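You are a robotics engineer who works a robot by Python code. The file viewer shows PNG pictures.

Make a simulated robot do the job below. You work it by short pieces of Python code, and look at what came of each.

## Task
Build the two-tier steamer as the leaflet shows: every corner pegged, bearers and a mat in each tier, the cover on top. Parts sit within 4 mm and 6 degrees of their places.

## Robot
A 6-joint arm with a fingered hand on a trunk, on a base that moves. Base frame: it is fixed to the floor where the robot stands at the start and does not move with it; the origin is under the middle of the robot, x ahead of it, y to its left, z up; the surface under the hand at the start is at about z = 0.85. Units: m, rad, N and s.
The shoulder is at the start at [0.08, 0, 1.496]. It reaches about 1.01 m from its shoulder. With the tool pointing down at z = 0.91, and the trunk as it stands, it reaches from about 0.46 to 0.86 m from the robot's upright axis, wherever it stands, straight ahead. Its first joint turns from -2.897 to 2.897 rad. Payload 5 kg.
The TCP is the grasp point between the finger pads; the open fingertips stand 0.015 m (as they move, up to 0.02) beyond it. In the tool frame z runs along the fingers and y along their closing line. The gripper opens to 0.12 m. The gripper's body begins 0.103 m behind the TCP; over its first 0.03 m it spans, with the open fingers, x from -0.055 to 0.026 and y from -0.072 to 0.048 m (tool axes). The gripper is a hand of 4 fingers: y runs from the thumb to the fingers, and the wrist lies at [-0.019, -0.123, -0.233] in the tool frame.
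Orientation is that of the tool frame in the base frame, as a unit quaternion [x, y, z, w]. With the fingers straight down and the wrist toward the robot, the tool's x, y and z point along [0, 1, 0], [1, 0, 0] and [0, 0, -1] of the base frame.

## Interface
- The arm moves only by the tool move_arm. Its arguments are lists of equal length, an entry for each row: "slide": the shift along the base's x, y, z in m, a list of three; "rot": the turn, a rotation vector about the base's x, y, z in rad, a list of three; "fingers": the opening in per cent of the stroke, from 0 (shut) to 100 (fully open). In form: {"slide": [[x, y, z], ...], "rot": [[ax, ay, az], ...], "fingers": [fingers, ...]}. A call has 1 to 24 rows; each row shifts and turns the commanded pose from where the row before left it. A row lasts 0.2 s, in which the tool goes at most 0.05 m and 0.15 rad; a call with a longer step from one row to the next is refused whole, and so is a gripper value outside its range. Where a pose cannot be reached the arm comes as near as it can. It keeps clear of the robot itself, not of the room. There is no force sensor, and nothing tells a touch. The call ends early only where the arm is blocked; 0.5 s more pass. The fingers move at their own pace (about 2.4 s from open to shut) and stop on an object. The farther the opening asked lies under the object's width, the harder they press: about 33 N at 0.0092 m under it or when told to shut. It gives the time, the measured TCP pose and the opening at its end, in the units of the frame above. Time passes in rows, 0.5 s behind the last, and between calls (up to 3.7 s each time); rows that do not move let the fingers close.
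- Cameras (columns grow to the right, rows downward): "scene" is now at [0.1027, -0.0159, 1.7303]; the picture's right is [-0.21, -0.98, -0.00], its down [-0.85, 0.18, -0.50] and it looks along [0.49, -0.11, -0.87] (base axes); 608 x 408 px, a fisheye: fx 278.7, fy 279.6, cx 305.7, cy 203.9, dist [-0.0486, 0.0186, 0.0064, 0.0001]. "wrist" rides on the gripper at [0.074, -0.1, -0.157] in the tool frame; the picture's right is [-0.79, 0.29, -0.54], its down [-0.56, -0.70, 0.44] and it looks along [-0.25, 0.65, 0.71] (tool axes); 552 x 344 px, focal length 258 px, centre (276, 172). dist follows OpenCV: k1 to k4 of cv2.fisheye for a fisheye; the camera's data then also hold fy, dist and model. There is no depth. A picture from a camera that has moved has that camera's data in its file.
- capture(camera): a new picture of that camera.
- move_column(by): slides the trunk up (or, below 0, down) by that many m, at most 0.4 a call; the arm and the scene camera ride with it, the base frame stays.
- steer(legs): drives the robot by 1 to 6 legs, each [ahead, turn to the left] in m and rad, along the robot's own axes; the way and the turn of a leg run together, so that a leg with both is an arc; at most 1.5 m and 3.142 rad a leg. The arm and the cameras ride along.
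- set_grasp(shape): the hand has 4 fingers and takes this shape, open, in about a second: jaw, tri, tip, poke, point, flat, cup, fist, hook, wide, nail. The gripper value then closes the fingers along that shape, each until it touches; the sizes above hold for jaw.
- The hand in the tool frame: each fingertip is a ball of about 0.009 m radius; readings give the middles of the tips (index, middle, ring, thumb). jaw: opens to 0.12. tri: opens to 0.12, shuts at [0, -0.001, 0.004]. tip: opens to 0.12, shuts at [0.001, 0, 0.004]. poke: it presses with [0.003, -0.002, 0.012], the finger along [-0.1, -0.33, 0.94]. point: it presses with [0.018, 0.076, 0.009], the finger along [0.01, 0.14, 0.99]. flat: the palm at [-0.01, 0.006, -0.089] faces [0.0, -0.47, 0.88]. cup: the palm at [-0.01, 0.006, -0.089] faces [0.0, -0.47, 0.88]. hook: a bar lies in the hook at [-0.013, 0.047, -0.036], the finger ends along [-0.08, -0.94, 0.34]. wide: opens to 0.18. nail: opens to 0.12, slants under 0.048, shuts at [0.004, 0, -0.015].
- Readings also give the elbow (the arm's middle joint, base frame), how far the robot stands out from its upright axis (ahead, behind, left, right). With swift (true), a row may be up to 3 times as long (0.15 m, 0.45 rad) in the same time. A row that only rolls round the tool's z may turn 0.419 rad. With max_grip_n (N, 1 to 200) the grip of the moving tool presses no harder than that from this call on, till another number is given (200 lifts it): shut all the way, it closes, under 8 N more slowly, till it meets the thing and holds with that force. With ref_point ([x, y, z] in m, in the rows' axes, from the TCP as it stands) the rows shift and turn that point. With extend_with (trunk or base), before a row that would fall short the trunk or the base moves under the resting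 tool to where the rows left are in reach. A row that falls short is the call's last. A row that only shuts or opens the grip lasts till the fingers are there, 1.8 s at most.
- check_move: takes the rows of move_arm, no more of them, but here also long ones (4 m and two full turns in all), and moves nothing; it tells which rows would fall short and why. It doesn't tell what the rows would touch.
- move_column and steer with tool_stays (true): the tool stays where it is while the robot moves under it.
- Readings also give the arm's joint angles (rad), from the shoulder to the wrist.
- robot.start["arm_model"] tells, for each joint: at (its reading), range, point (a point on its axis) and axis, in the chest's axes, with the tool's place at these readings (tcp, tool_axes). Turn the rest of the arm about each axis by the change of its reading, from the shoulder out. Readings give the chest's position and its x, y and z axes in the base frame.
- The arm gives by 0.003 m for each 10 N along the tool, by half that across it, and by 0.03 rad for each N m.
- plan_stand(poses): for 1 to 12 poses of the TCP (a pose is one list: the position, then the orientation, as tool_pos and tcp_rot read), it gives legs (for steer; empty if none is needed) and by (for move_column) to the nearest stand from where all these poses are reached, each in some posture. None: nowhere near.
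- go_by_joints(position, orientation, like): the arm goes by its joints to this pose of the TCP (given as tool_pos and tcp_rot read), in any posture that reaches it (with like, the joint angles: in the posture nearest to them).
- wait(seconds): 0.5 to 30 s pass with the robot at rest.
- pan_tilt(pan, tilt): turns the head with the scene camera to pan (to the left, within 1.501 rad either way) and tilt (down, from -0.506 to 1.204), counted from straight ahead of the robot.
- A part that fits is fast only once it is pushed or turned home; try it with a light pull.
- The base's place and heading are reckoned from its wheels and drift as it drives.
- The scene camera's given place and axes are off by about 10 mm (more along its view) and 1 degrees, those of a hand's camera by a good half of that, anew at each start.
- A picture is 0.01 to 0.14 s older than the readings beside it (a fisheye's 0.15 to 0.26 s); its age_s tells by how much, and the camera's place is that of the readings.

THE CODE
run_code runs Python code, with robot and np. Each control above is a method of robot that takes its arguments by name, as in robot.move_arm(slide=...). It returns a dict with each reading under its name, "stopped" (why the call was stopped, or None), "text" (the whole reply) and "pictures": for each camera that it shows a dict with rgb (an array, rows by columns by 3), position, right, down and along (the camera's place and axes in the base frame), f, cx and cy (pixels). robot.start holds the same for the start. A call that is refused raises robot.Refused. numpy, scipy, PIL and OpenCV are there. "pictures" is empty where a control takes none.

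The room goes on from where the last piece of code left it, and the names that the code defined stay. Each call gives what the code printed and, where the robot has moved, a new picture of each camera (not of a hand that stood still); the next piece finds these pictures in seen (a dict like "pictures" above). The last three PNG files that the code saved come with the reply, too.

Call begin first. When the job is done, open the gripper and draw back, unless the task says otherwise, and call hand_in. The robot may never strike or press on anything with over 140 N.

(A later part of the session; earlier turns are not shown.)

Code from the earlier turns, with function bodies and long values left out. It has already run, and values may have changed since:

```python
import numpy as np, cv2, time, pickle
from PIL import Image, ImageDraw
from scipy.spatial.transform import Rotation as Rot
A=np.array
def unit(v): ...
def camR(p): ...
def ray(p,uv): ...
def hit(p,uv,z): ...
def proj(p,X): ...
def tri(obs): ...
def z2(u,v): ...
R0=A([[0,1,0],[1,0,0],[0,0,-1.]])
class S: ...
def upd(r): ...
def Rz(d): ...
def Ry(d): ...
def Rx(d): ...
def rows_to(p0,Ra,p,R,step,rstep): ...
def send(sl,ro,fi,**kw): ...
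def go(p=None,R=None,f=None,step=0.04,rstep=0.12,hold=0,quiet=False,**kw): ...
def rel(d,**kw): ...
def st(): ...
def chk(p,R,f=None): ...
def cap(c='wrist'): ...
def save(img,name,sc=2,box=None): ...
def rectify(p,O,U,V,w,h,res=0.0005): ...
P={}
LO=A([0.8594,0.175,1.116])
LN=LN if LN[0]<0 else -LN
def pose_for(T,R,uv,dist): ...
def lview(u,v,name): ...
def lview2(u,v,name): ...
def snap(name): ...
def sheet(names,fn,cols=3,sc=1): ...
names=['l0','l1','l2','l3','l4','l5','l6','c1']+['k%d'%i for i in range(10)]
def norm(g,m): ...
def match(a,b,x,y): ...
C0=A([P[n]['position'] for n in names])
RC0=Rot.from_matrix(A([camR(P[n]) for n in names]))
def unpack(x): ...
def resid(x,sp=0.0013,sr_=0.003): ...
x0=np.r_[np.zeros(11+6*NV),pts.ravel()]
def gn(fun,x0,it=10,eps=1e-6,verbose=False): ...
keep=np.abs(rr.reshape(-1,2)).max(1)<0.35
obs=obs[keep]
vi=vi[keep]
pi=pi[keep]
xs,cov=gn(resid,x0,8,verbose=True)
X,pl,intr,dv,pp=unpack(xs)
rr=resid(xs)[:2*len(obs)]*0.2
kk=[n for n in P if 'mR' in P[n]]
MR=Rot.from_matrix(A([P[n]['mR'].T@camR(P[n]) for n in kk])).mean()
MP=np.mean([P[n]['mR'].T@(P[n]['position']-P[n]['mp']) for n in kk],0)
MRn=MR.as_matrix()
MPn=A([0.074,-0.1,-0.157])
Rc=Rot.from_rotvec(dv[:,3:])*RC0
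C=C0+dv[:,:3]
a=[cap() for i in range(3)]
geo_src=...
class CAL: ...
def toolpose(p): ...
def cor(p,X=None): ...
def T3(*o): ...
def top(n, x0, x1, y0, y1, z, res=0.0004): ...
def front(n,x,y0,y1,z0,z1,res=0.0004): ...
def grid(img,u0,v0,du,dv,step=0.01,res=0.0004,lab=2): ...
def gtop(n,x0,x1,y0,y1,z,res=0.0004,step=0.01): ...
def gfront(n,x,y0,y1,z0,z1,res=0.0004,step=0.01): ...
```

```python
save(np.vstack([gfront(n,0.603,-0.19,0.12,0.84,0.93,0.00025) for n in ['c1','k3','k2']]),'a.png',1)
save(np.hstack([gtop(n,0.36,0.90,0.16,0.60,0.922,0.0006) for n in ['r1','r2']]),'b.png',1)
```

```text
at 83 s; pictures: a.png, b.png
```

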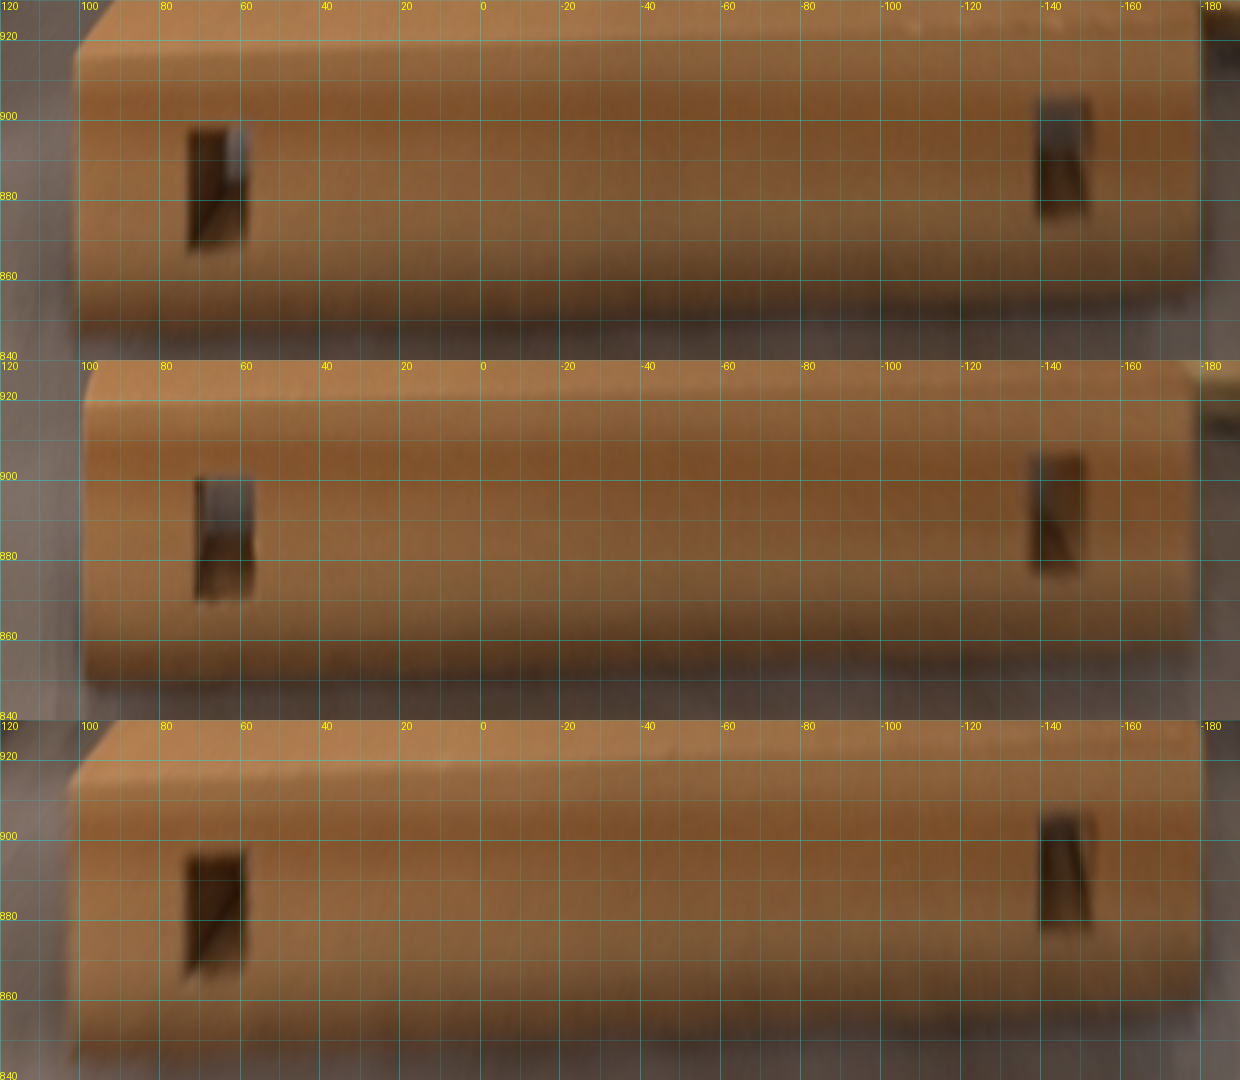

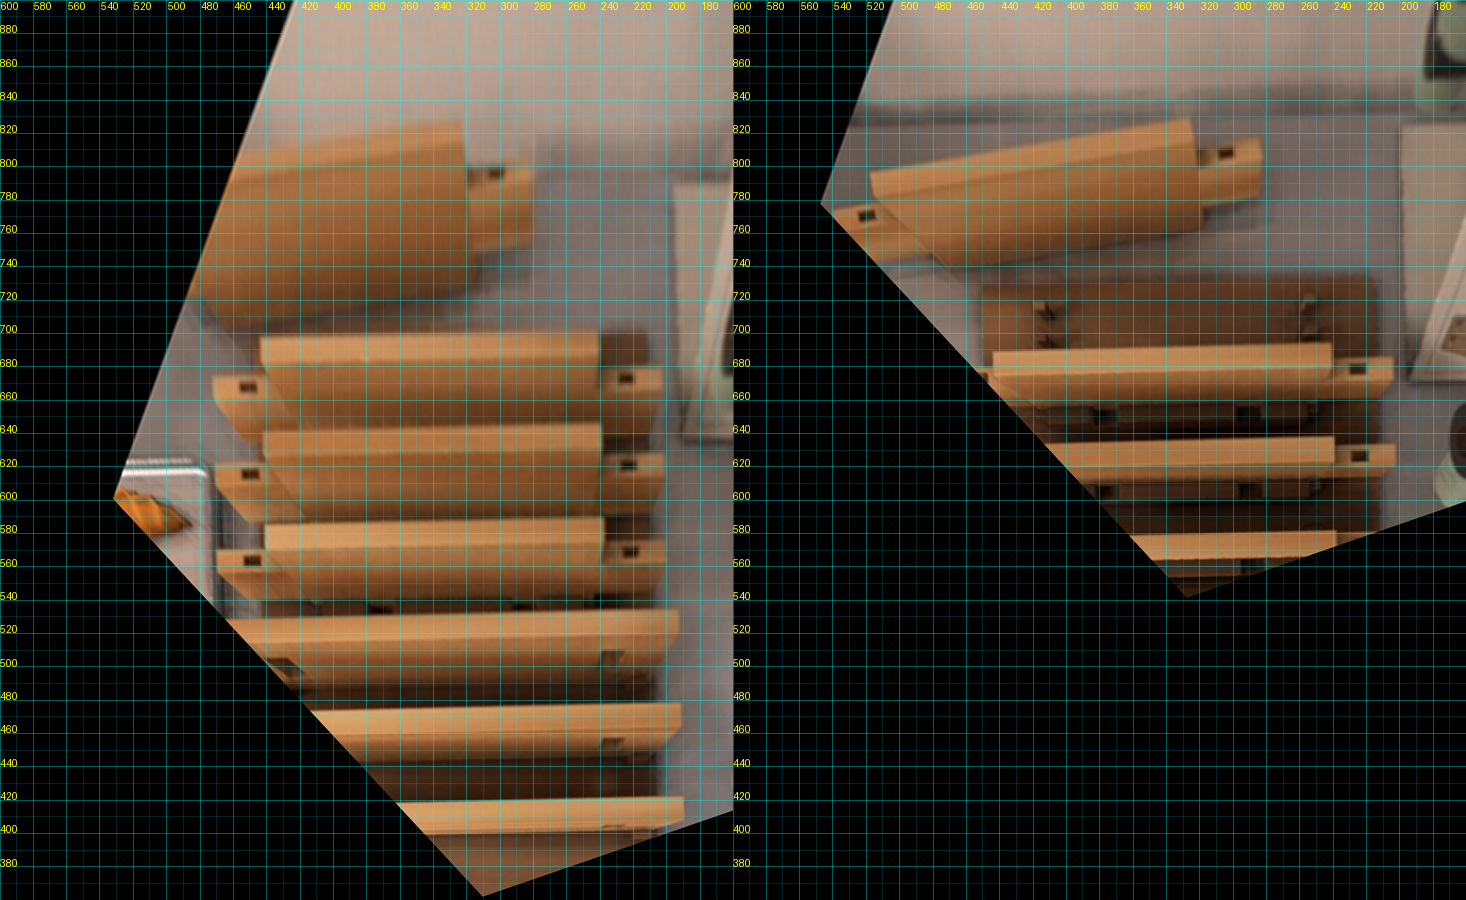

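```python
fit_src=r'''
from scipy.ndimage import map_coordinates
from scipy.spatial import cKDTree
def B(x0,x1,y0,y1,z0,z1): return A([[min(x0,x1),min(y0,y1),min(z0,z1)],[max(x0,x1),max(y0,y1),max(z0,z1)]],float)
def shape(kind,D):
    # returns positive boxes, negative boxes; x length, y thickness, z up from bottom
    if kind=='M':
        pos=[B(-D['ML']/2,D['ML']/2,-D['Mt']/2,D['Mt']/2,0,D['H'])]
        neg=[B(s*D['c']-D['mw']/2,s*D['c']+D['mw']/2,-D['Mt']/2,D['Mt']/2,D['mz']-D['mh']/2,D['mz']+D['mh']/2) for s in(-1,1)]
    elif kind=='T':   # ledge on +y
        b=D['TL']/2; t=D['Tt']/2
        pos=[B(-b,b,-t,t,0,D['H'])]+[B(s*b,s*(b+D['tl']),-D['tw']/2,D['tw']/2,D['tz']-D['th']/2,D['tz']+D['th']/2) for s in(-1,1)]
        pos+=[B(-D['LL']/2,D['LL']/2,t,t+D['Ld'],D['Lz0'],D['Lz1'])]
        neg=[B(s*(b+D['h0']),s*(b+D['h1']),-D['hw']/2,D['hw']/2,D['tz']-D['th']/2,D['tz']+D['th']/2) for s in(-1,1)]
        neg+=[B(s*D['nc']-D['nw']/2,s*D['nc']+D['nw']/2,t,t+D['Ld'],D['nz'],D['Lz1']) for s in(-1,1)]
    elif kind=='B':
        pos=[B(-D['BL']/2,D['BL']/2,-D['Bw']/2,D['Bw']/2,0,D['Bh'])]; neg=[]
    else: return SHAPES[kind](D)
    return pos,neg
SHAPES={}
def occ(pos,neg,Q):
    o=np.zeros(len(Q),bool)
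    for b in pos: o|=((Q>b[0])&(Q<b[1])).all(1)
    for b in neg: o&=~((Q>b[0])&(Q<b[1])).all(1)
    return o
def cells(pos,neg):
    al=A(pos+neg); g=[np.unique(np.round(al[:,:,k].ravel(),6)) for k in range(3)]
    I=np.stack(np.meshgrid(*[np.arange(len(a)-1) for a in g],indexing='ij'),-1).reshape(-1,3)
    lo=np.stack([g[k][I[:,k]] for k in range(3)],1); hi=np.stack([g[k][I[:,k]+1] for k in range(3)],1)
    o=occ(pos,neg,(lo+hi)/2); return lo[o],hi[o]
def samples(kind,D,ds=0.003):
    pos,neg=shape(kind,D); al=pos+neg; bi=[];fr=[];ax=[]
    for i,b in enumerate(al):
        for k in range(3):
            L=b[1,k]-b[0,k]; d=ds if L>0.03 else ds/2.5
            n=max(1,int(L/d)); t=(np.arange(n)+0.5)/n
            t=t[(np.minimum(t,1-t)*L>min(0.002,0.3*L))]
            if len(t)==0: t=A([0.5])
            for u in(0,1):
                for v in(0,1):
                    f=np.zeros((len(t),3)); f[:,k]=t; f[:,(k+1)%3]=u; f[:,(k+2)%3]=v
                    fr.append(f); bi+=[i]*len(t); ax+=[k]*len(t)
    fr=np.vstack(fr); bi=A(bi); ax=A(ax); al=A(al); Q=al[bi,0]+fr*(al[bi,1]-al[bi,0])
    E=np.eye(3); e=2e-5; cnt=sum(occ(pos,neg,Q+e*(u*E[(ax+1)%3]+v*E[(ax+2)%3])+1e-7*E[ax]).astype(int) for u in(-1,1) for v in(-1,1))
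    k=(cnt==1)|(cnt==3)
    return bi[k],fr[k],ax[k],cnt[k]
def locpts(kind,D,bi,fr):
    pos,neg=shape(kind,D); al=A(pos+neg); return al[bi,0]+fr*(al[bi,1]-al[bi,0])
def blocked(part,D,W,c):
    lo,hi=cells(*shape(part['kind'],D))
    Q=(W-part['p'])@part['R']; o=(c-part['p'])@part['R']; d=o-Q; L=np.linalg.norm(d,axis=1,keepdims=True); d=d/L
    d=np.where(abs(d)<1e-9,1e-9,d); out=np.zeros(len(W),bool)
    t0=(lo.min(0)-Q)/d; t1=(hi.max(0)-Q)/d; m=np.where((np.maximum(t0,t1).min(1)>np.maximum(np.minimum(t0,t1).max(1),0)))[0]
    if len(m)==0: return out
    Q=Q[m];d=d[m]
    t0=(lo[None]-Q[:,None])/d[:,None]; t1=(hi[None]-Q[:,None])/d[:,None]
    tn=np.maximum(np.minimum(t0,t1).max(2),0); tf=np.minimum(np.maximum(t0,t1).min(2),L[m])
    out[m]=np.maximum(tf-tn,0).sum(1)>0.0003
    return out
def hand_mask(p):
    if 'hm' in p: return p['hm']
    m=np.zeros((344,552),np.uint8)
    cv2.fillPoly(m,[A([[222,344],[228,310],[255,275],[290,245],[300,195],[278,165],[285,140],[355,85],[400,80],[552,105],[552,344]],np.int32)],1)
    return m>0
def vis_samples(parts,D,p,sel=None,ds=0.003):
    out=[]; hm=hand_mask(p) if p.get('model')!='fisheye' else np.zeros(p['rgb'].shape[:2],bool); H,Wd=hm.shape; c=A(p['position'])
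    for n,pt in parts.items():
        bi,fr,ax,cnt=samples(pt['kind'],D,ds); W=locpts(pt['kind'],D,bi,fr)@pt['R'].T+pt['p']
        uv=proj(p,W); ok=((W-c)@p['along']>0.02)&(uv[:,0]>3)&(uv[:,0]<Wd-4)&(uv[:,1]>3)&(uv[:,1]<H-4)
        i=np.where(ok)[0]
        if len(i)==0: continue
        i=i[~hm[uv[i,1].round().astype(int),uv[i,0].round().astype(int)]]
        for q in parts.values():
            if len(i): i=i[~blocked(q,D,W[i],c)]
        if len(i)==0: continue
        T=pt['R'].T[ax[i]]; t=proj(p,W[i]+1e-4*T)-uv[i]; tl=np.linalg.norm(t,axis=1,keepdims=True); t/=tl
        out.append(dict(n=n,bi=bi[i],fr=fr[i],ax=ax[i],cnt=cnt[i],uv=uv[i],t=t,W=W[i],tl=tl[:,0]*1e4))
    return out
def overlay(p,parts,D,sc=3,box=None,pts=None):
    p=cor(p); im=Image.fromarray(p['rgb']); 
    vs=vis_samples(parts,D,p,ds=0.002)
    if box is None: box=(0,0,im.width,im.height)
    im=im.crop(box); im=im.resize((int(im.width*sc),int(im.height*sc)),Image.BICUBIC); d=ImageDraw.Draw(im)
    for v in vs:
        for u in v['uv']:
            x,y=(u[0]+0.5-box[0])*sc,(u[1]+0.5-box[1])*sc; d.point((x,y),fill=(0,255,255)); d.point((x+1,y),fill=(0,255,255))
    if pts is not None:
        for u in pts:
            x,y=(u[0]+0.5-box[0])*sc,(u[1]+0.5-box[1])*sc; d.ellipse((x-2,y-2,x+2,y+2),outline=(255,0,0))
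    return np.asarray(im)
def search(p,v,allv,rad,thr=0.03,sep=2.6):
    if 'lg' not in p: p['lg']=cv2.GaussianBlur(p['rgb'].astype(np.float32),(0,0),0.5)
    uv,t=v['uv'],v['t']; n=np.stack([-t[:,1],t[:,0]],1); s=np.arange(-rad-1,rad+1.01,0.25)
    prof=0
    for a in(-1,0,1):
        q=uv[:,None]+s[None,:,None]*n[:,None]+0.8*a*t[:,None]
        prof=prof+np.stack([map_coordinates(p['lg'][...,k],[q[...,1],q[...,0]],order=1,mode='nearest') for k in range(3)],-1)/3
    g=np.linalg.norm(prof[:,4:]-prof[:,:-4],axis=2)/(np.linalg.norm(prof,axis=2).mean(1,keepdims=True)+40); ss=s[2:-2]
    g=cv2.GaussianBlur(g.astype(np.float32),(5,1),1.0)
    pk=np.zeros_like(g,bool); pk[:,1:-1]=(g[:,1:-1]>=g[:,:-2])&(g[:,1:-1]>g[:,2:])
    sc=np.where(pk,np.sqrt(g)*np.exp(-0.5*(ss/(0.7*rad))**2),0); j=sc.argmax(1); i=np.arange(len(j)); j=np.clip(j,1,g.shape[1]-2)
    gm=g[i,j]; den=g[i,j-1]-2*gm+g[i,j+1]; off=ss[j]+0.25*0.5*(g[i,j-1]-g[i,j+1])/np.minimum(den,-1e-9)
    ok=(sc.max(1)>0)&(gm>thr)&(v['tl']>150)
    U=np.vstack([w['uv'] for w in allv]); TT=np.vstack([w['t'] for w in allv]); tr=cKDTree(U)
    for k,nb in enumerate(tr.query_ball_point(uv,sep+1.5)):
        d=U[nb]-uv[k]; dn=abs(d@n[k]); par=abs(TT[nb]@t[k])>0.8
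        if (par&(dn>0.7)&(dn<sep)).any(): ok[k]=False
    return ok,n,uv+off[:,None]*n,gm
DOF={'xyr':[0,1,5],'xyzr':[0,1,2,5],'all':[0,1,2,3,4,5],'z':[2],'':[]}
def fit(views,parts,D,free,dims=(),rads=(5,3,2,1.5),sp=0.0004,sr=0.001,calib=False,prior=None,nobottom=True,verbose=True,thr=0.03,sep=2.6,filt=None):
    """free: {name: dof}; changes parts and D in place. rotations are about world axes through the part's centre."""
    ps=[cor(v) for v in views]; ps=[dict(p) for p in ps]; NV=len(ps)
    fl=[(n,k) for n,d in free.items() for k in (DOF[d] if isinstance(d,str) else d)]
    nf=len(fl); nd=len(dims); p0={n:(parts[n]['p'].copy(),parts[n]['R'].copy()) for n in free}; D0=dict(D)
    cam0=[(A(p['position']),camR(p)) for p in ps]
    def apply(x):
        for n in free:
            d=np.zeros(6)
            for i,(m,k) in enumerate(fl):
                if m==n: d[k]=x[i]
            dR=Rot.from_rotvec(d[3:]).as_matrix(); parts[n]['R']=dR@p0[n][1]; parts[n]['p']=p0[n][0]+d[:3]
        for i,k in enumerate(dims): D[k]=D0[k]+x[nf+i]
        X=x[-6:] if calib else np.zeros(6)
        for i,p in enumerate(ps):
            d=x[nf+nd+6*i:nf+nd+6*i+6]; c,Rc=cam0[i]; dR=Rot.from_rotvec(d[3:]).as_matrix()
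            c=c+Rc@X[:3]+d[:3]; Rc=dR@Rc@Rot.from_rotvec(X[3:]).as_matrix()
            p.update(position=c,right=Rc[:,0],down=Rc[:,1],along=Rc[:,2])
    x=np.zeros(nf+nd+6*NV+(6 if calib else 0))
    sig=np.r_[[ (prior or {}).get(n,(0.02,0.15))[0 if k<3 else 1] for n,k in fl],[0.004]*nd,np.tile([sp]*3+[sr]*3,NV),([0.002]*3+[0.003]*3) if calib else []]
    for rad in rads:
        apply(x); ob=[]
        for i,p in enumerate(ps):
            vs=vis_samples(parts,D,p)
            for v in vs:
                if v['n'] not in free: continue
                ok,n,tg,gm=search(p,v,vs,rad,thr,sep)
                if nobottom: ok&=locpts(parts[v['n']]['kind'],D,v['bi'],v['fr'])[:,2]>1e-4
                if filt: ok&=filt(v,i)
                if ok.sum():
                    key=v['bi']*100+v['ax']*10+(v['fr'][np.arange(len(ok)),(v['ax']+1)%3]*2+v['fr'][np.arange(len(ok)),(v['ax']+2)%3]).astype(int)
                    key=key[ok]; u,inv,cn=np.unique(key,return_inverse=True,return_counts=True)
                    w=np.minimum(gm[ok]/0.12,1)**0.5/np.sqrt(1+cn[inv]/4)
                    ob.append((i,v['n'],v['bi'][ok],v['fr'][ok],n[ok],tg[ok],w))
        if not ob: print('fit: no edges'); return None
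        wv=np.concatenate([o[-1] for o in ob])
        def res(x):
            apply(x); al={}
            out=[]
            for i,n,bi,fr,nn,tg,w in ob:
                k=parts[n]['kind']
                if k not in al: a,b=shape(k,D); al[k]=A(a+b)
                Q=al[k][bi,0]+fr*(al[k][bi,1]-al[k][bi,0])
                out.append(((proj(ps[i],Q@parts[n]['R'].T+parts[n]['p'])-tg)*nn).sum(1))
            return np.concatenate(out)
        r=res(x); J=np.stack([(res(x+1e-6*e)-r)/1e-6 for e in np.eye(len(x))],1); dx=np.zeros(len(x))
        for it in range(12):
            e=r+J@dx; cs=max(0.35,rad*0.5*0.75**it); w=wv/0.4/np.sqrt(1+(e/cs)**2)
            Hh=(J*w[:,None]**2).T@J+np.diag(1/sig**2); dx=-np.linalg.solve(Hh,(J*w[:,None]**2).T@r+x/sig**2)
        x=x+dx
    e=res(x); sd=np.sqrt(np.diag(np.linalg.inv(Hh)))
    if verbose:
        print('fit: n',len(e),'med|e| %.2f px'%np.median(abs(e)),'inl %.2f'%(abs(e)<0.6).mean())
        for n in free:
            s_=np.zeros(6)
            for i,(m,k) in enumerate(fl):
                if m==n: s_[k]=sd[i]
            print('  ',n,pstr(parts[n]),'sd',np.round(s_[:3]*1000,1),np.round(np.degrees(s_[3:]),2),'n',sum(len(o[2]) for o in ob if o[1]==n))
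        if nd: print('  ',' '.join('%s=%.1f(%.1f)'%(k,D[k]*1000,sd[nf+i]*1000) for i,k in enumerate(dims)))
        if calib: print('  dX',x[-6:-3]*1000,np.degrees(x[-3:]),'sd',sd[-6:-3]*1000,np.degrees(sd[-3:]))
    fit.x=x; fit.ps=ps; fit.e=e; fit.ob=ob; fit.dv=x[nf+nd:nf+nd+6*NV].reshape(NV,6)
    return ps
def ypr(R): return Rot.from_matrix(R).as_euler('ZYX',degrees=True)
def pstr(q): return 'p %s ypr %s'%(np.round(q['p']*1000,1),np.round(ypr(q['R']),2))
def mk(kind,p,yaw): return dict(kind=kind,p=A(p,float),R=Rz(yaw))
'''
exec(fit_src); open('fit.py','w').write(fit_src)
D=dict(ML=0.28,Mt=0.014,H=0.07,c=0.105,mw=0.015,mh=0.03,mz=0.035,TL=0.196,Tt=0.014,tl=0.042,tw=0.013,th=0.028,tz=0.035,h0=0.014,h1=0.024,hw=0.007,LL=0.18,Ld=0.014,Lz0=0.0,Lz1=0.02,nc=0.05,nw=0.016,nz=0.01,BL=0.19,Bw=0.014,Bh=0.01)
W={'M1':mk('M',[0.611,-0.040,0.85],91.3)}
t0=time.time()
kv=['c1']+['k%d'%i for i in range(10)]
ps=fit(kv,W,D,{'M1':'xyzr'},dims=['ML','Mt','c','mw','mh','mz'])
print(time.time()-t0)
save(np.vstack([np.hstack([overlay(ps[i],W,D,2.5,(20,20,300,300)) for i in r_]) for r_ in([0,4],[3,9])]),'a.png',1)
```

```text
fit: n 3058 med|e| 0.19 px inl 0.82
   M1 p [610.3 -42.1 851. ] ypr [91.45  0.    0.  ] sd [0.3 0.2 0.4] [0.   0.   0.04] n 3058
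   ML=280.5(0.4) Mt=13.6(0.1) c=105.4(0.2) mw=14.8(0.1) mh=29.9(0.3) mz=35.3(0.2)
1.0867974758148193
at 83 s; pictures: a.png
```

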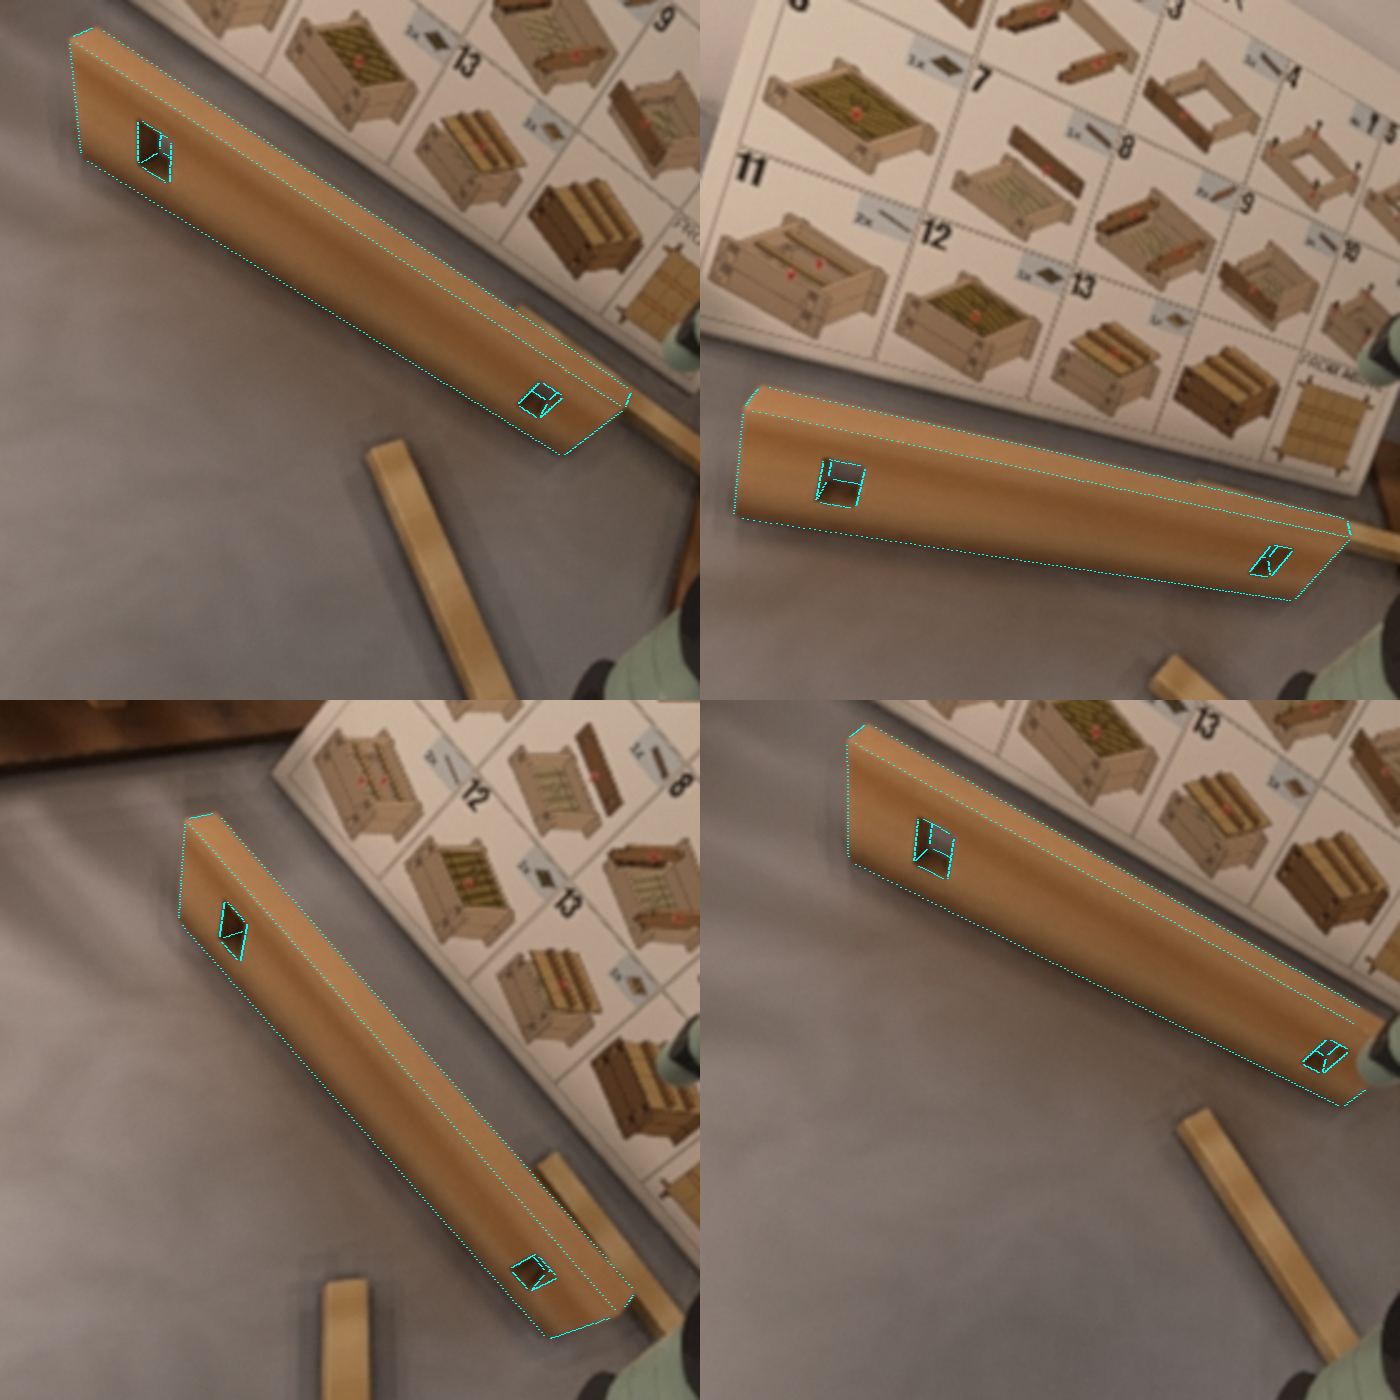

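```python
ik_src=r'''
AM=robot.start['arm_model']; JI=[0,1,3,4,5,6]
AMp=A(AM['point'])[JI]; AMa=A([unit(a) for a in A(AM['axis'])[JI]]); AMq=A(AM['at'])[JI]; AMr=A(AM['range'])[JI]
AMR=Rot.from_matrix(A(AM['tool_axes']).T).as_matrix(); AMt=A(AM['tcp'])
def rodr(a,t):
    K=A([[0,-a[2],a[1]],[a[2],0,-a[0]],[-a[1],a[0],0]]); return np.eye(3)+np.sin(t)*K+(1-np.cos(t))*K@K
def fk(q):
    R=np.eye(3); t=np.zeros(3); pts=[];axs=[]
    for i in range(6):
        pt=R@AMp[i]+t; ax=R@AMa[i]; pts.append(pt); axs.append(ax)
        dR=rodr(ax,q[i]-AMq[i]); R=dR@R; t=dR@(t-pt)+pt
    return R@AMt+t,R@AMR,A(pts),A(axs)
def ik(p,R,chest,head=0.0,q0=None):
    Rb=Rz(np.degrees(head)); p=Rb.T@(A(p)-A(chest)); R=Rb.T@R
    if q0 is None:
        w=p+R@A([-0.019,-0.123,-0.233]); az=np.arctan2(w[1],w[0]-0.08); yaw=np.arctan2(R[1,1],R[0,1])-az
        q=A([-az,0.3,1.9,0.6*yaw,-1.6,-0.8*yaw])
    else: q=A(q0,float).copy()
    for it in range(40):
        t,Rt,pts,axs=fk(q); e=np.r_[p-t,0.3*Rot.from_matrix(R@Rt.T).as_rotvec()]
        if np.linalg.norm(e)<1e-5: break
        J=np.vstack([np.cross(axs,t-pts).T,0.3*axs.T]); dq=np.linalg.solve(J.T@J+1e-4*np.eye(6),J.T@e)
        q=q+dq*min(1,0.4/abs(dq).max())
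    m=np.minimum(q-AMr[:,0],AMr[:,1]-q).min()
    if np.linalg.norm(e)>1e-3: m=-9
    return q,m,(pts@Rb.T+A(chest))
'''
exec(ik_src); open('ik.py','w').write(ik_src)
q,m,pts_=ik(S.p,S.R,S.r['chest position']); print(q,m,S.r['joint angles']); print(pts_)
need={'TL-90':([0.49,0.06,0.90],-89),'TL-90f':([0.45,0.06,0.90],-89),'TL+90':([0.47,0.06,0.90],91),'TR-90':([0.46,-0.147,0.90],-89),'TRup':([0.46,-0.147,1.02],-89),'Mf':([0.35,-0.045,0.90],0),'Mfup':([0.35,-0.045,1.03],0),'Mrack':([0.41,0.335,0.91],0),'Mrackup':([0.41,0.335,1.03],0),'Track':([0.68,0.34,0.91],0),'Tloose':([0.80,0.42,0.91],10),'pegrack':([0.37,-0.45,0.91],0),'pegF':([0.38,0.06,1.0],-89),'pegFR':([0.38,-0.15,1.0],-89),'pegB':([0.63,-0.15,0.93],-89)}
for bx in(0,-0.1,-0.2):
  for cz in(1.55,1.45,1.35,1.25):
    out=[]
    for k,(p,y) in need.items():
        q,m,pp_=ik(p,Rz(y)@R0,[bx,0,cz]); out.append('%s %.2f'%(k,m))
    print(bx,cz,' | '.join(out))
```

```text
[ 0.3685  0.1867  2.3182  0.2406 -1.8984 -0.2457] 0.10871937678085786 [0.37, 0.185, 0.0, 2.32, 0.244, -1.897, -0.246]
[[ 0.0792  0.0008  1.6012]
 [ 0.0793  0.0008  1.4962]
 [ 0.1853 -0.0401  1.1034]
 [ 0.2746 -0.0747  1.1678]
 [ 0.4028 -0.1242  1.3536]
 [ 0.4443 -0.1232  1.2972]]
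0 1.55 TL-90 0.14 | TL-90f 0.10 | TL+90 0.28 | TR-90 0.42 | TRup 0.14 | Mf 0.48 | Mfup 0.11 | Mrack 0.68 | Mrackup 0.37 | Track 0.89 | Tloose -9.00 | pegrack 0.62 | pegF -0.20 | pegFR 0.21 | pegB 0.44
0 1.45 TL-90 -0.09 | TL-90f -0.14 | TL+90 0.05 | TR-90 0.18 | TRup -0.09 | Mf 0.19 | Mfup -0.14 | Mrack 0.42 | Mrackup 0.11 | Track 0.78 | Tloose -9.00 | pegrack 0.38 | pegF -0.43 | pegFR -0.05 | pegB 0.22
0 1.35 TL-90 -0.30 | TL-90f -0.35 | TL+90 -0.16 | TR-90 -0.05 | TRup -0.30 | Mf -0.07 | Mfup -0.33 | Mrack 0.17 | Mrackup -0.14 | Track 0.53 | Tloose 0.49 | pegrack 0.17 | pegF -0.58 | pegFR -0.30 | pegB 0.02
0 1.25 TL-90 -0.46 | TL-90f -0.51 | TL+90 -0.34 | TR-90 -0.27 | TRup -0.44 | Mf -0.28 | Mfup -0.83 | Mrack -0.09 | Mrackup -0.35 | Track 0.32 | Tloose 0.75 | pegrack -0.03 | pegF -0.58 | pegFR -0.47 | pegB -0.15
-0.1 1.55 TL-90 0.27 | TL-90f 0.21 | TL+90 0.38 | TR-90 0.45 | TRup 0.17 | Mf 0.63 | Mfup 0.28 | Mrack 0.80 | Mrackup 0.49 | Track -9.00 | Tloose -9.00 | pegrack 0.77 | pegF -0.10 | pegFR 0.19 | pegB 0.54
-0.1 1.45 TL-90 0.03 | TL-90f -0.02 | TL+90 0.14 | TR-90 0.22 | TRup -0.03 | Mf 0.35 | Mfup 0.07 | Mrack 0.54 | Mrackup 0.24 | Track 0.67 | Tloose -9.00 | pegrack 0.52 | pegF -0.31 | pegFR -0.04 | pegB 0.37
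-0.1 1.35 TL-90 -0.17 | TL-90f -0.23 | TL+90 -0.06 | TR-90 0.01 | TRup -0.22 | Mf 0.13 | Mfup -0.16 | Mrack 0.29 | Mrackup -0.00 | Track 0.76 | Tloose -9.00 | pegrack 0.30 | pegF -0.47 | pegFR -0.25 | pegB 0.17
-0.1 1.25 TL-90 -0.34 | TL-90f -0.39 | TL+90 -0.23 | TR-90 -0.18 | TRup -0.36 | Mf -0.04 | Mfup -0.56 | Mrack 0.04 | Mrackup -0.21 | Track 0.54 | Tloose -9.00 | pegrack 0.10 | pegF -0.55 | pegFR -0.41 | pegB 0.00
-0.2 1.55 TL-90 0.45 | TL-90f 0.39 | TL+90 0.47 | TR-90 0.56 | TRup 0.27 | Mf 0.84 | Mfup 0.51 | Mrack 0.93 | Mrackup 0.61 | Track -9.00 | Tloose -9.00 | pegrack 0.73 | pegF 0.01 | pegFR 0.24 | pegB -9.00
-0.2 1.45 TL-90 0.21 | TL-90f 0.12 | TL+90 0.30 | TR-90 0.32 | TRup 0.07 | Mf 0.57 | Mfup 0.29 | Mrack 0.66 | Mrackup 0.37 | Track -9.00 | Tloose -9.00 | pegrack 0.68 | pegF -0.19 | pegFR 0.03 | pegB -9.00
-0.2 1.35 TL-90 -0.01 | TL-90f -0.08 | TL+90 0.09 | TR-90 0.11 | TRup -0.10 | Mf 0.37 | Mfup -0.03 | Mrack 0.42 | Mrackup 0.15 | Track -9.00 | Tloose -9.00 | pegrack 0.46 | pegF -0.35 | pegFR -0.16 | pegB -9.00
-0.2 1.25 TL-90 -0.17 | TL-90f -0.24 | TL+90 -0.08 | TR-90 -0.07 | TRup -0.23 | Mf 0.07 | Mfup -0.33 | Mrack 0.19 | Mrackup -0.04 | Track -9.00 | Tloose -9.00 | pegrack 0.26 | pegF -0.46 | pegFR -0.31 | pegB 0.29
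at 83 s; pictures: none, as the robot has not moved
```

```python
KEYS=('clock','tool_pos','tcp_rot','grip_width','shape','fingertips','joint angles','elbow','joints allow','trunk travel','robot x','stands out','chest','head pan')
def extra(r): return [l for l in r['text'].split('\n') if not l.startswith(KEYS)]
def upd(r):
    S.r=r; S.p=A(r['tool_pos'],float); S.R=Rot.from_quat(r['tcp_rot']).as_matrix(); S.w=r['grip_width']; S.ft=A(r['fingertips'])
    if r.get('pictures'): S.pics=r['pictures']
    S.ex=extra(r)
    if r.get('stopped') or S.ex: print('NOTE:',r.get('stopped'),S.ex)
    return r
def resync():
    p=dict(cap()); p['mp']=S.p; p['mR']=S.R; S.cp,S.cR=toolpose(p)
r=upd(robot.move_column(by=0.055)); print(r['text']); resync()
go([0.52,-0.1,1.12],R0)
def chk2(p,R,via=None):
    sl,ro=rows_to(S.cp,S.cR,p,R,0.1,0.25)
    t=robot.check_move(slide=sl,rot=ro,fingers=[S.f]*len(sl))['text']
    return ' / '.join(l for l in t.split('\n') if not l.startswith('fingertips'))
for k,(p,y) in need.items(): print(k,chk2(p,Rz(y)@R0))
```

```text
clock: 84.2
tool_pos: [0.522, -0.1027, 1.1741]
tcp_rot: [0.698, 0.716, -0.005, -0.003]
grip_width: 0.1184
shape: jaw
fingertips: [[0.0079, 0.0677, 0.0035], [-0.0153, 0.0687, 0.0054], [-0.0361, 0.0702, -0.0008], [-0.0004, -0.0698, 0.0019]]
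joint angles: [0.37, 0.185, 0.0, 2.32, 0.243, -1.895, -0.248]
elbow: [0.1858, -0.0428, 1.1579]
trunk travel left (down, up): [-0.83, 0.01]
robot x, y, heading: [-0.0005, -0.0014, 0.003]
stands out: [0.616, 0.296, 0.338, 0.338]
chest position: [-0.0008, -0.0005, 1.551]
chest axes: [[1.0, 0.0, 0.0001], [0.0, 1.0, 0.0], [-0.0001, 0.0, 1.0]]
head pan, tilt: [-0.213, 1.047]
t 85.1 p [ 0.5211 -0.0994  1.1208] err mm [1.1 0.6 0.8] rot err deg [-0.16  0.32  0.  ] w 0.1185
TL-90 every row is in reach
TL-90f every row is in reach
TL+90 every row is in reach
TR-90 every row is in reach
TRup every row is in reach
Mf would fall short: row 2, 3 (row 2: the arm would meet the robot's body; short by 0.05 m and 0.0 rad; no clear posture reaches the last pose from here; it does with the base 0.1 m ahead and 0.0 to the left; it does with the tool turned by [0.0, 0.524, 0.0] rad about the base axes; with extend_with the robot looks for a place from which the rows are in reach)
Mfup would fall short: row 2, 3 (row 2: the arm would meet the robot's body; short by 0.011 m and 0.0 rad; no clear posture reaches the last pose from here; it does with the base -0.1 m ahead and 0.0 to the left; it does with the tool turned by [0.367, 0.367, 0.0] rad about the base axes; with extend_with the robot looks for a place from which the rows are in reach)
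Mrack every row is in reach
Mrackup every row is in reach
Track every row is in reach
Tloose would fall short: row 7 (row 7: the arm is stretched; short by 0.081 m and 0.035 rad; the last pose is in reach with the trunk moved by -0.2 m; with extend_with the robot looks for a place from which the rows are in reach)
pegrack every row is in reach
pegF would fall short: row 6, 7 (row 6: joint 5 at its end (1 is at the shoulder); short by 0.014 m and 0.087 rad; no clear posture reaches the last pose from here; it does with the base -0.2 m ahead and 0.0 to the left; it does with the tool turned by [0.192, -0.175, 0.0] rad about the base axes; with extend_with the robot looks for a place from which the rows are in reach)
pegFR every row is in reach
pegB every row is in reach
at 85 s; pictures: scene, wrist
```

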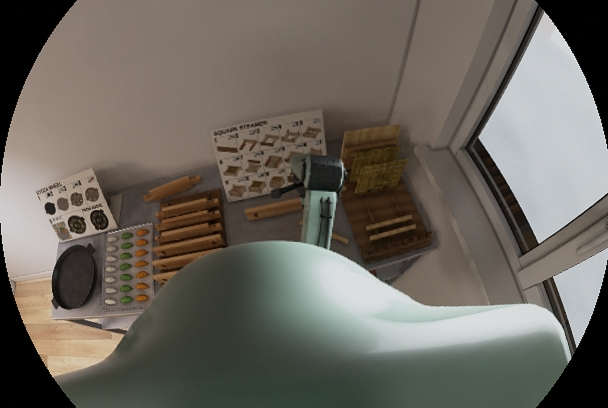

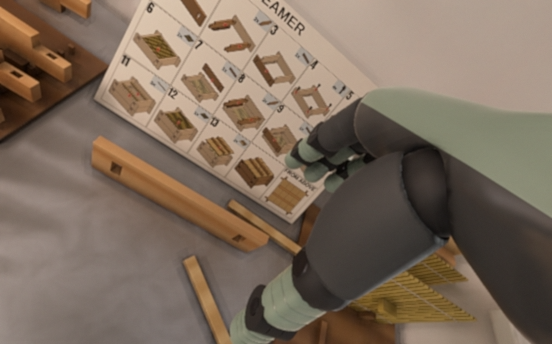

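```python
safe_src=r'''
OBS={'table':B(0.31,0.9,-0.58,1.15,0.0,0.851),'lrack':B(0.36,0.78,0.195,0.485,0.85,0.932),'looseT':B(0.765,0.85,0.27,0.56,0.85,0.922),
 'wall':B(0.885,1.5,-2,2,0,3),'rwall':B(-1,1.5,-1.5,-0.60,0,1.085),'sill':B(-1,0.66,-1.0,-0.55,1.052,1.088),'window':B(-1,1.5,-1.5,-0.70,0,3),'rwall2':B(0.60,1.5,-1.5,-0.59,0,3),
 'mat1':B(0.585,0.64,-0.52,-0.315,0.85,1.056),'mat2':B(0.655,0.71,-0.52,-0.315,0.85,1.056),'cover':B(0.70,0.80,-0.53,-0.285,0.85,1.12),'M1':B(0.60,0.622,-0.184,0.10,0.85,0.922),
 'pegs':B(0.35,0.41,-0.57,-0.3,0.85,0.93),'tray':B(0.3,0.65,0.49,1.1,0.85,0.89),'pizzaleaf':B(0.58,0.9,0.68,1.1,0.85,1.12)}
def boxd(b,Q):
    d=np.maximum(b[0]-Q,Q-b[1]); return np.linalg.norm(np.maximum(d,0),axis=1)+np.minimum(d.max(1),0)
def leafd(Q):
    d=np.stack([(Q-LO)@LN-0.008,Q[:,1]-0.182,-0.252-Q[:,1],Q[:,2]-1.128,0.70-Q[:,0]],1); return np.linalg.norm(np.maximum(d,0),axis=1)+np.minimum(d.max(1),0)
def seg(a,b,r,n=5): return [[*(A(a)+(A(b)-A(a))*t),r] for t in np.linspace(0,1,n)]
def handpts(f):
    h=0.01+0.06*f/100; o=[]
    for x in(0.008,-0.014,-0.036):
        o+=seg([x,h,0.005],[x,h+0.012,-0.035],0.0095,4)+seg([x,h+0.012,-0.035],[x,0.035+0.3*h,-0.09],0.012,4)
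    o+=seg([0,-h,0.004],[0,-h-0.008,-0.04],0.0095,4)+seg([0,-h-0.008,-0.045],[0,-0.045,-0.11],0.02,4)
    o+=seg([-0.03,0.02,-0.11],[-0.03,-0.05,-0.16],0.032,4)+seg([0,0.02,-0.11],[0,-0.05,-0.16],0.03,4)+seg([-0.019,-0.05,-0.15],[-0.019,-0.123,-0.233],0.045,4)
    o+=seg([0.02,-0.09,-0.17],[0.078,-0.105,-0.163],0.025,4)
    return A(o)
class WF: R=np.eye(3); t=np.zeros(3)   # world = R*base+t
def clearance(p,R,f,skip=(),held=None):
    H=handpts(f)
    if held is not None: H=np.vstack([H,held])
    Q=H[:,:3]@R.T+p; r=H[:,3]
    ch=WF.R@A(S.r['chest position'])+WF.t; hd=S.r['robot x, y, heading'][2]-0.003+np.arctan2(WF.R[1,0],WF.R[0,0])
    q,m,pts=ik(p,R,ch,hd)
    arm=A(seg(pts[2],pts[4],0.055,6)); Q=np.vstack([Q,arm[:,:3]]); r=np.r_[r,arm[:,3]]
    d={k:(boxd(b,Q)-r).min() for k,b in OBS.items() if k not in skip}
    if 'leaf' not in skip: d['leaf']=(leafd(Q)-r).min()
    k=min(d,key=d.get); return d[k],k,m
S.held=None
def safe(p=None,R=None,f=None,margin=0.012,skip=(),**kw):
    p=S.cp if p is None else A(p,float); R=S.cR if R is None else R; ff=max(S.f,S.f if f is None else f)
    rv=Rot.from_matrix(R@S.cR.T).as_rotvec(); n=int(max(2,np.linalg.norm(p-S.cp)/0.02,np.linalg.norm(rv)/0.1)); d0=clearance(S.cp,S.cR,ff,skip,S.held)[0]
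    for t in np.linspace(0,1,n+1)[1:]:
        d,k,m=clearance(S.cp+t*(p-S.cp),Rot.from_rotvec(t*rv).as_matrix()@S.cR,ff,skip,S.held)
        if d<min(margin,d0-1e-4): raise RuntimeError('too near %s: %.3f at t=%.2f going to %s'%(k,d,t,p))
    c=chk2(p,R)
    if 'every row' not in c: raise RuntimeError('reach: '+c)
    ok=go(p,R,f,**kw)
    if not ok or np.linalg.norm(S.p-S.cp)>0.006: raise RuntimeError('move was stopped or is off')
def send(sl,ro,fi,**kw):
    for i in range(0,len(sl),24):
        r=upd(robot.move_arm(slide=(A(sl[i:i+24],float)@WF.R).tolist(),rot=(A(ro[i:i+24],float)@WF.R).tolist(),fingers=fi[i:i+24],**kw))
        S.f=fi[i:i+24][-1]
        if r.get('stopped') or any('short' in l for l in S.ex):
            resync(); return False
        for a,b in zip(sl[i:i+24],ro[i:i+24]):
            S.cp=S.cp+A(a); S.cR=Rot.from_rotvec(b).as_matrix()@S.cR
    return True
'''
exec(safe_src); open('safe.py','w').write(safe_src)
safe([0.50,0.12,1.06],R0,quiet=True)
vs_=[([0.55,0.17,1.0],R0),([0.64,0.30,0.99],Rz(-20)@R0),([0.70,0.36,1.0],Rz(-20)@R0),([0.62,0.24,1.0],Rz(35)@R0),([0.70,0.34,1.02],Rz(70)@R0),([0.42,0.26,1.02],R0)]
for i,(p,R) in enumerate(vs_):
    safe(p,R,hold=2); snap('t%d'%i)
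sheet(['t%d'%i for i in range(6)],'a.png',2,1.5)
```

```text
t 88.3 p [0.5481 0.1699 1.0001] err mm [-1.9 -0.1  0.1] rot err deg [-0.08  0.24 -0.  ] w 0.1185
t 89.9 p [0.6405 0.3    0.9898] err mm [ 0.5  0.  -0.2] rot err deg [ 0.28  0.2  -0.2 ] w 0.1185
t 91.0 p [0.6999 0.3596 0.9986] err mm [-0.1 -0.4 -1.4] rot err deg [0.22 0.29 0.05] w 0.1185
t 93.4 p [0.6208 0.2383 1.0001] err mm [ 0.8 -1.7  0.1] rot err deg [-0.15 -0.05 -0.18] w 0.1185
t 95.2 p [0.6989 0.3401 1.0185] err mm [-1.1  0.1 -1.5] rot err deg [-0.32  0.17 -0.15] w 0.1185
t 98.3 p [0.4191 0.259  1.0195] err mm [-0.9 -1.  -0.5] rot err deg [ 0.16  0.   -0.  ] w 0.1185
at 98 s; pictures: scene, wrist, a.png
```

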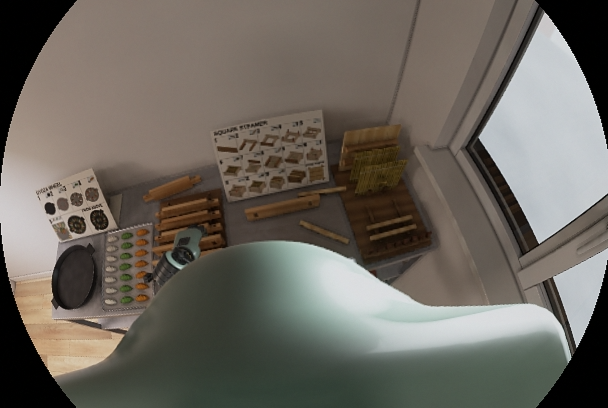

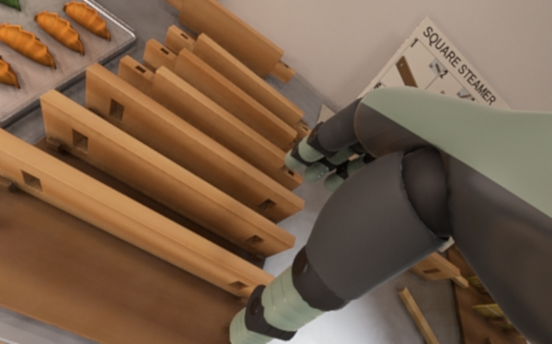

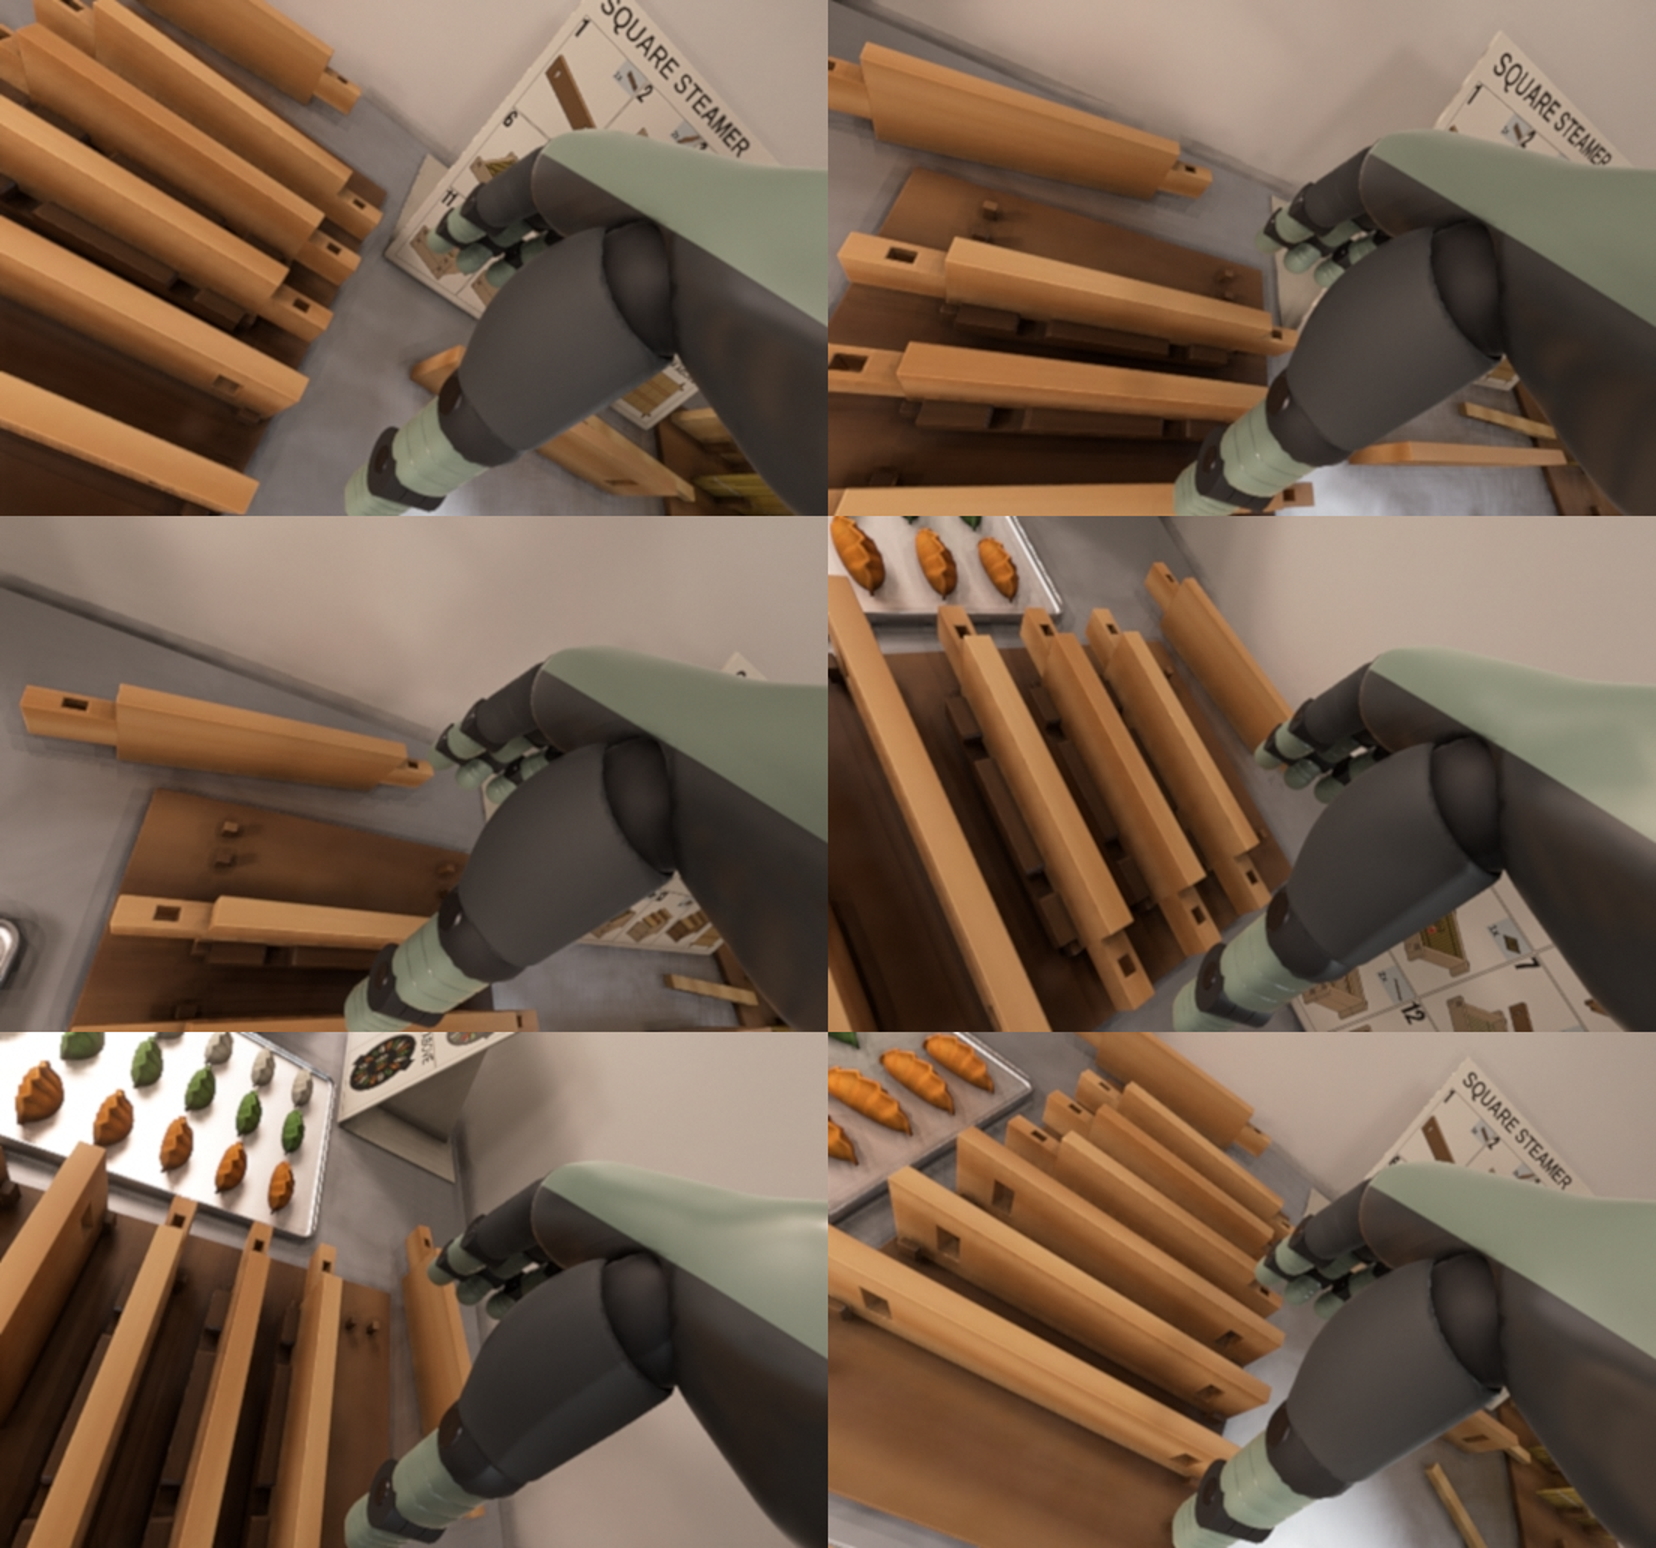

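```python
D.update(ML=0.28,Mt=0.014,c=0.105,mw=0.0148,mh=0.03,mz=0.035)
zr=0.857
for n,x in zip(['M2','M3','M4'],[0.409,0.464,0.519]): W[n]=mk('M',[x,0.333,zr],91)
for n,x in zip(['Ta','Tb','Tc'],[0.572,0.627,0.682]): W[n]=mk('T',[x,0.338,zr],91)
W['Td']=mk('T',[0.805,0.425,0.851],-80)
tv=['r1','r2']+['t%d'%i for i in range(6)]
fr_={n:'xyzr' for n in W if n!='M1'}
D.update(Lz0=0.008,Lz1=0.024,nz=0.016,LL=0.17,Ld=0.012,nc=0.05,nw=0.015)
noledge=lambda v,i: ~np.isin(v['bi'],[3,6,7]) if v['n'][0]=='T' else np.ones(len(v['bi']),bool)
ps=fit(tv,W,D,fr_,dims=['TL','Tt','tl','tw','th','h0','h1','hw'],rads=(7,5,3,2,1.5),filt=noledge)
save(overlay(ps[5],W,D,4,(20,30,320,344)),'a.png',1)
save(overlay(ps[3],W,D,4.5,(0,10,320,320)),'b.png',1)
```

```text
fit: n 8364 med|e| 0.17 px inl 0.94
   M2 p [409.7 332.7 861.9] ypr [91.43  0.    0.  ] sd [0.2 0.2 0.4] [0.   0.   0.06] n 336
   M3 p [463.8 334.2 861.8] ypr [91.38  0.    0.  ] sd [0.2 0.2 0.3] [0.   0.   0.05] n 619
   M4 p [518.  335.6 861.5] ypr [91.42  0.    0.  ] sd [0.2 0.2 0.2] [0.   0.   0.04] n 1045
   Ta p [572.1 337.  861.4] ypr [91.4  0.   0. ] sd [0.2 0.2 0.3] [0.   0.   0.03] n 1239
   Tb p [626.4 338.4 861.2] ypr [91.39  0.    0.  ] sd [0.2 0.2 0.3] [0.   0.   0.03] n 1651
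   Tc p [680.4 339.8 861.1] ypr [91.42  0.    0.  ] sd [0.2 0.2 0.3] [0.   0.   0.04] n 1847
   Td p [807.1 420.3 850.7] ypr [-80.31   0.     0.  ] sd [0.3 0.2 0.3] [0.   0.   0.06] n 1627
   TL=195.8(0.2) Tt=14.3(0.1) tl=42.1(0.1) tw=14.2(0.1) th=30.0(0.1) h0=14.7(0.1) h1=25.5(0.1) hw=6.8(0.1)
at 98 s; pictures: a.png, b.png
```

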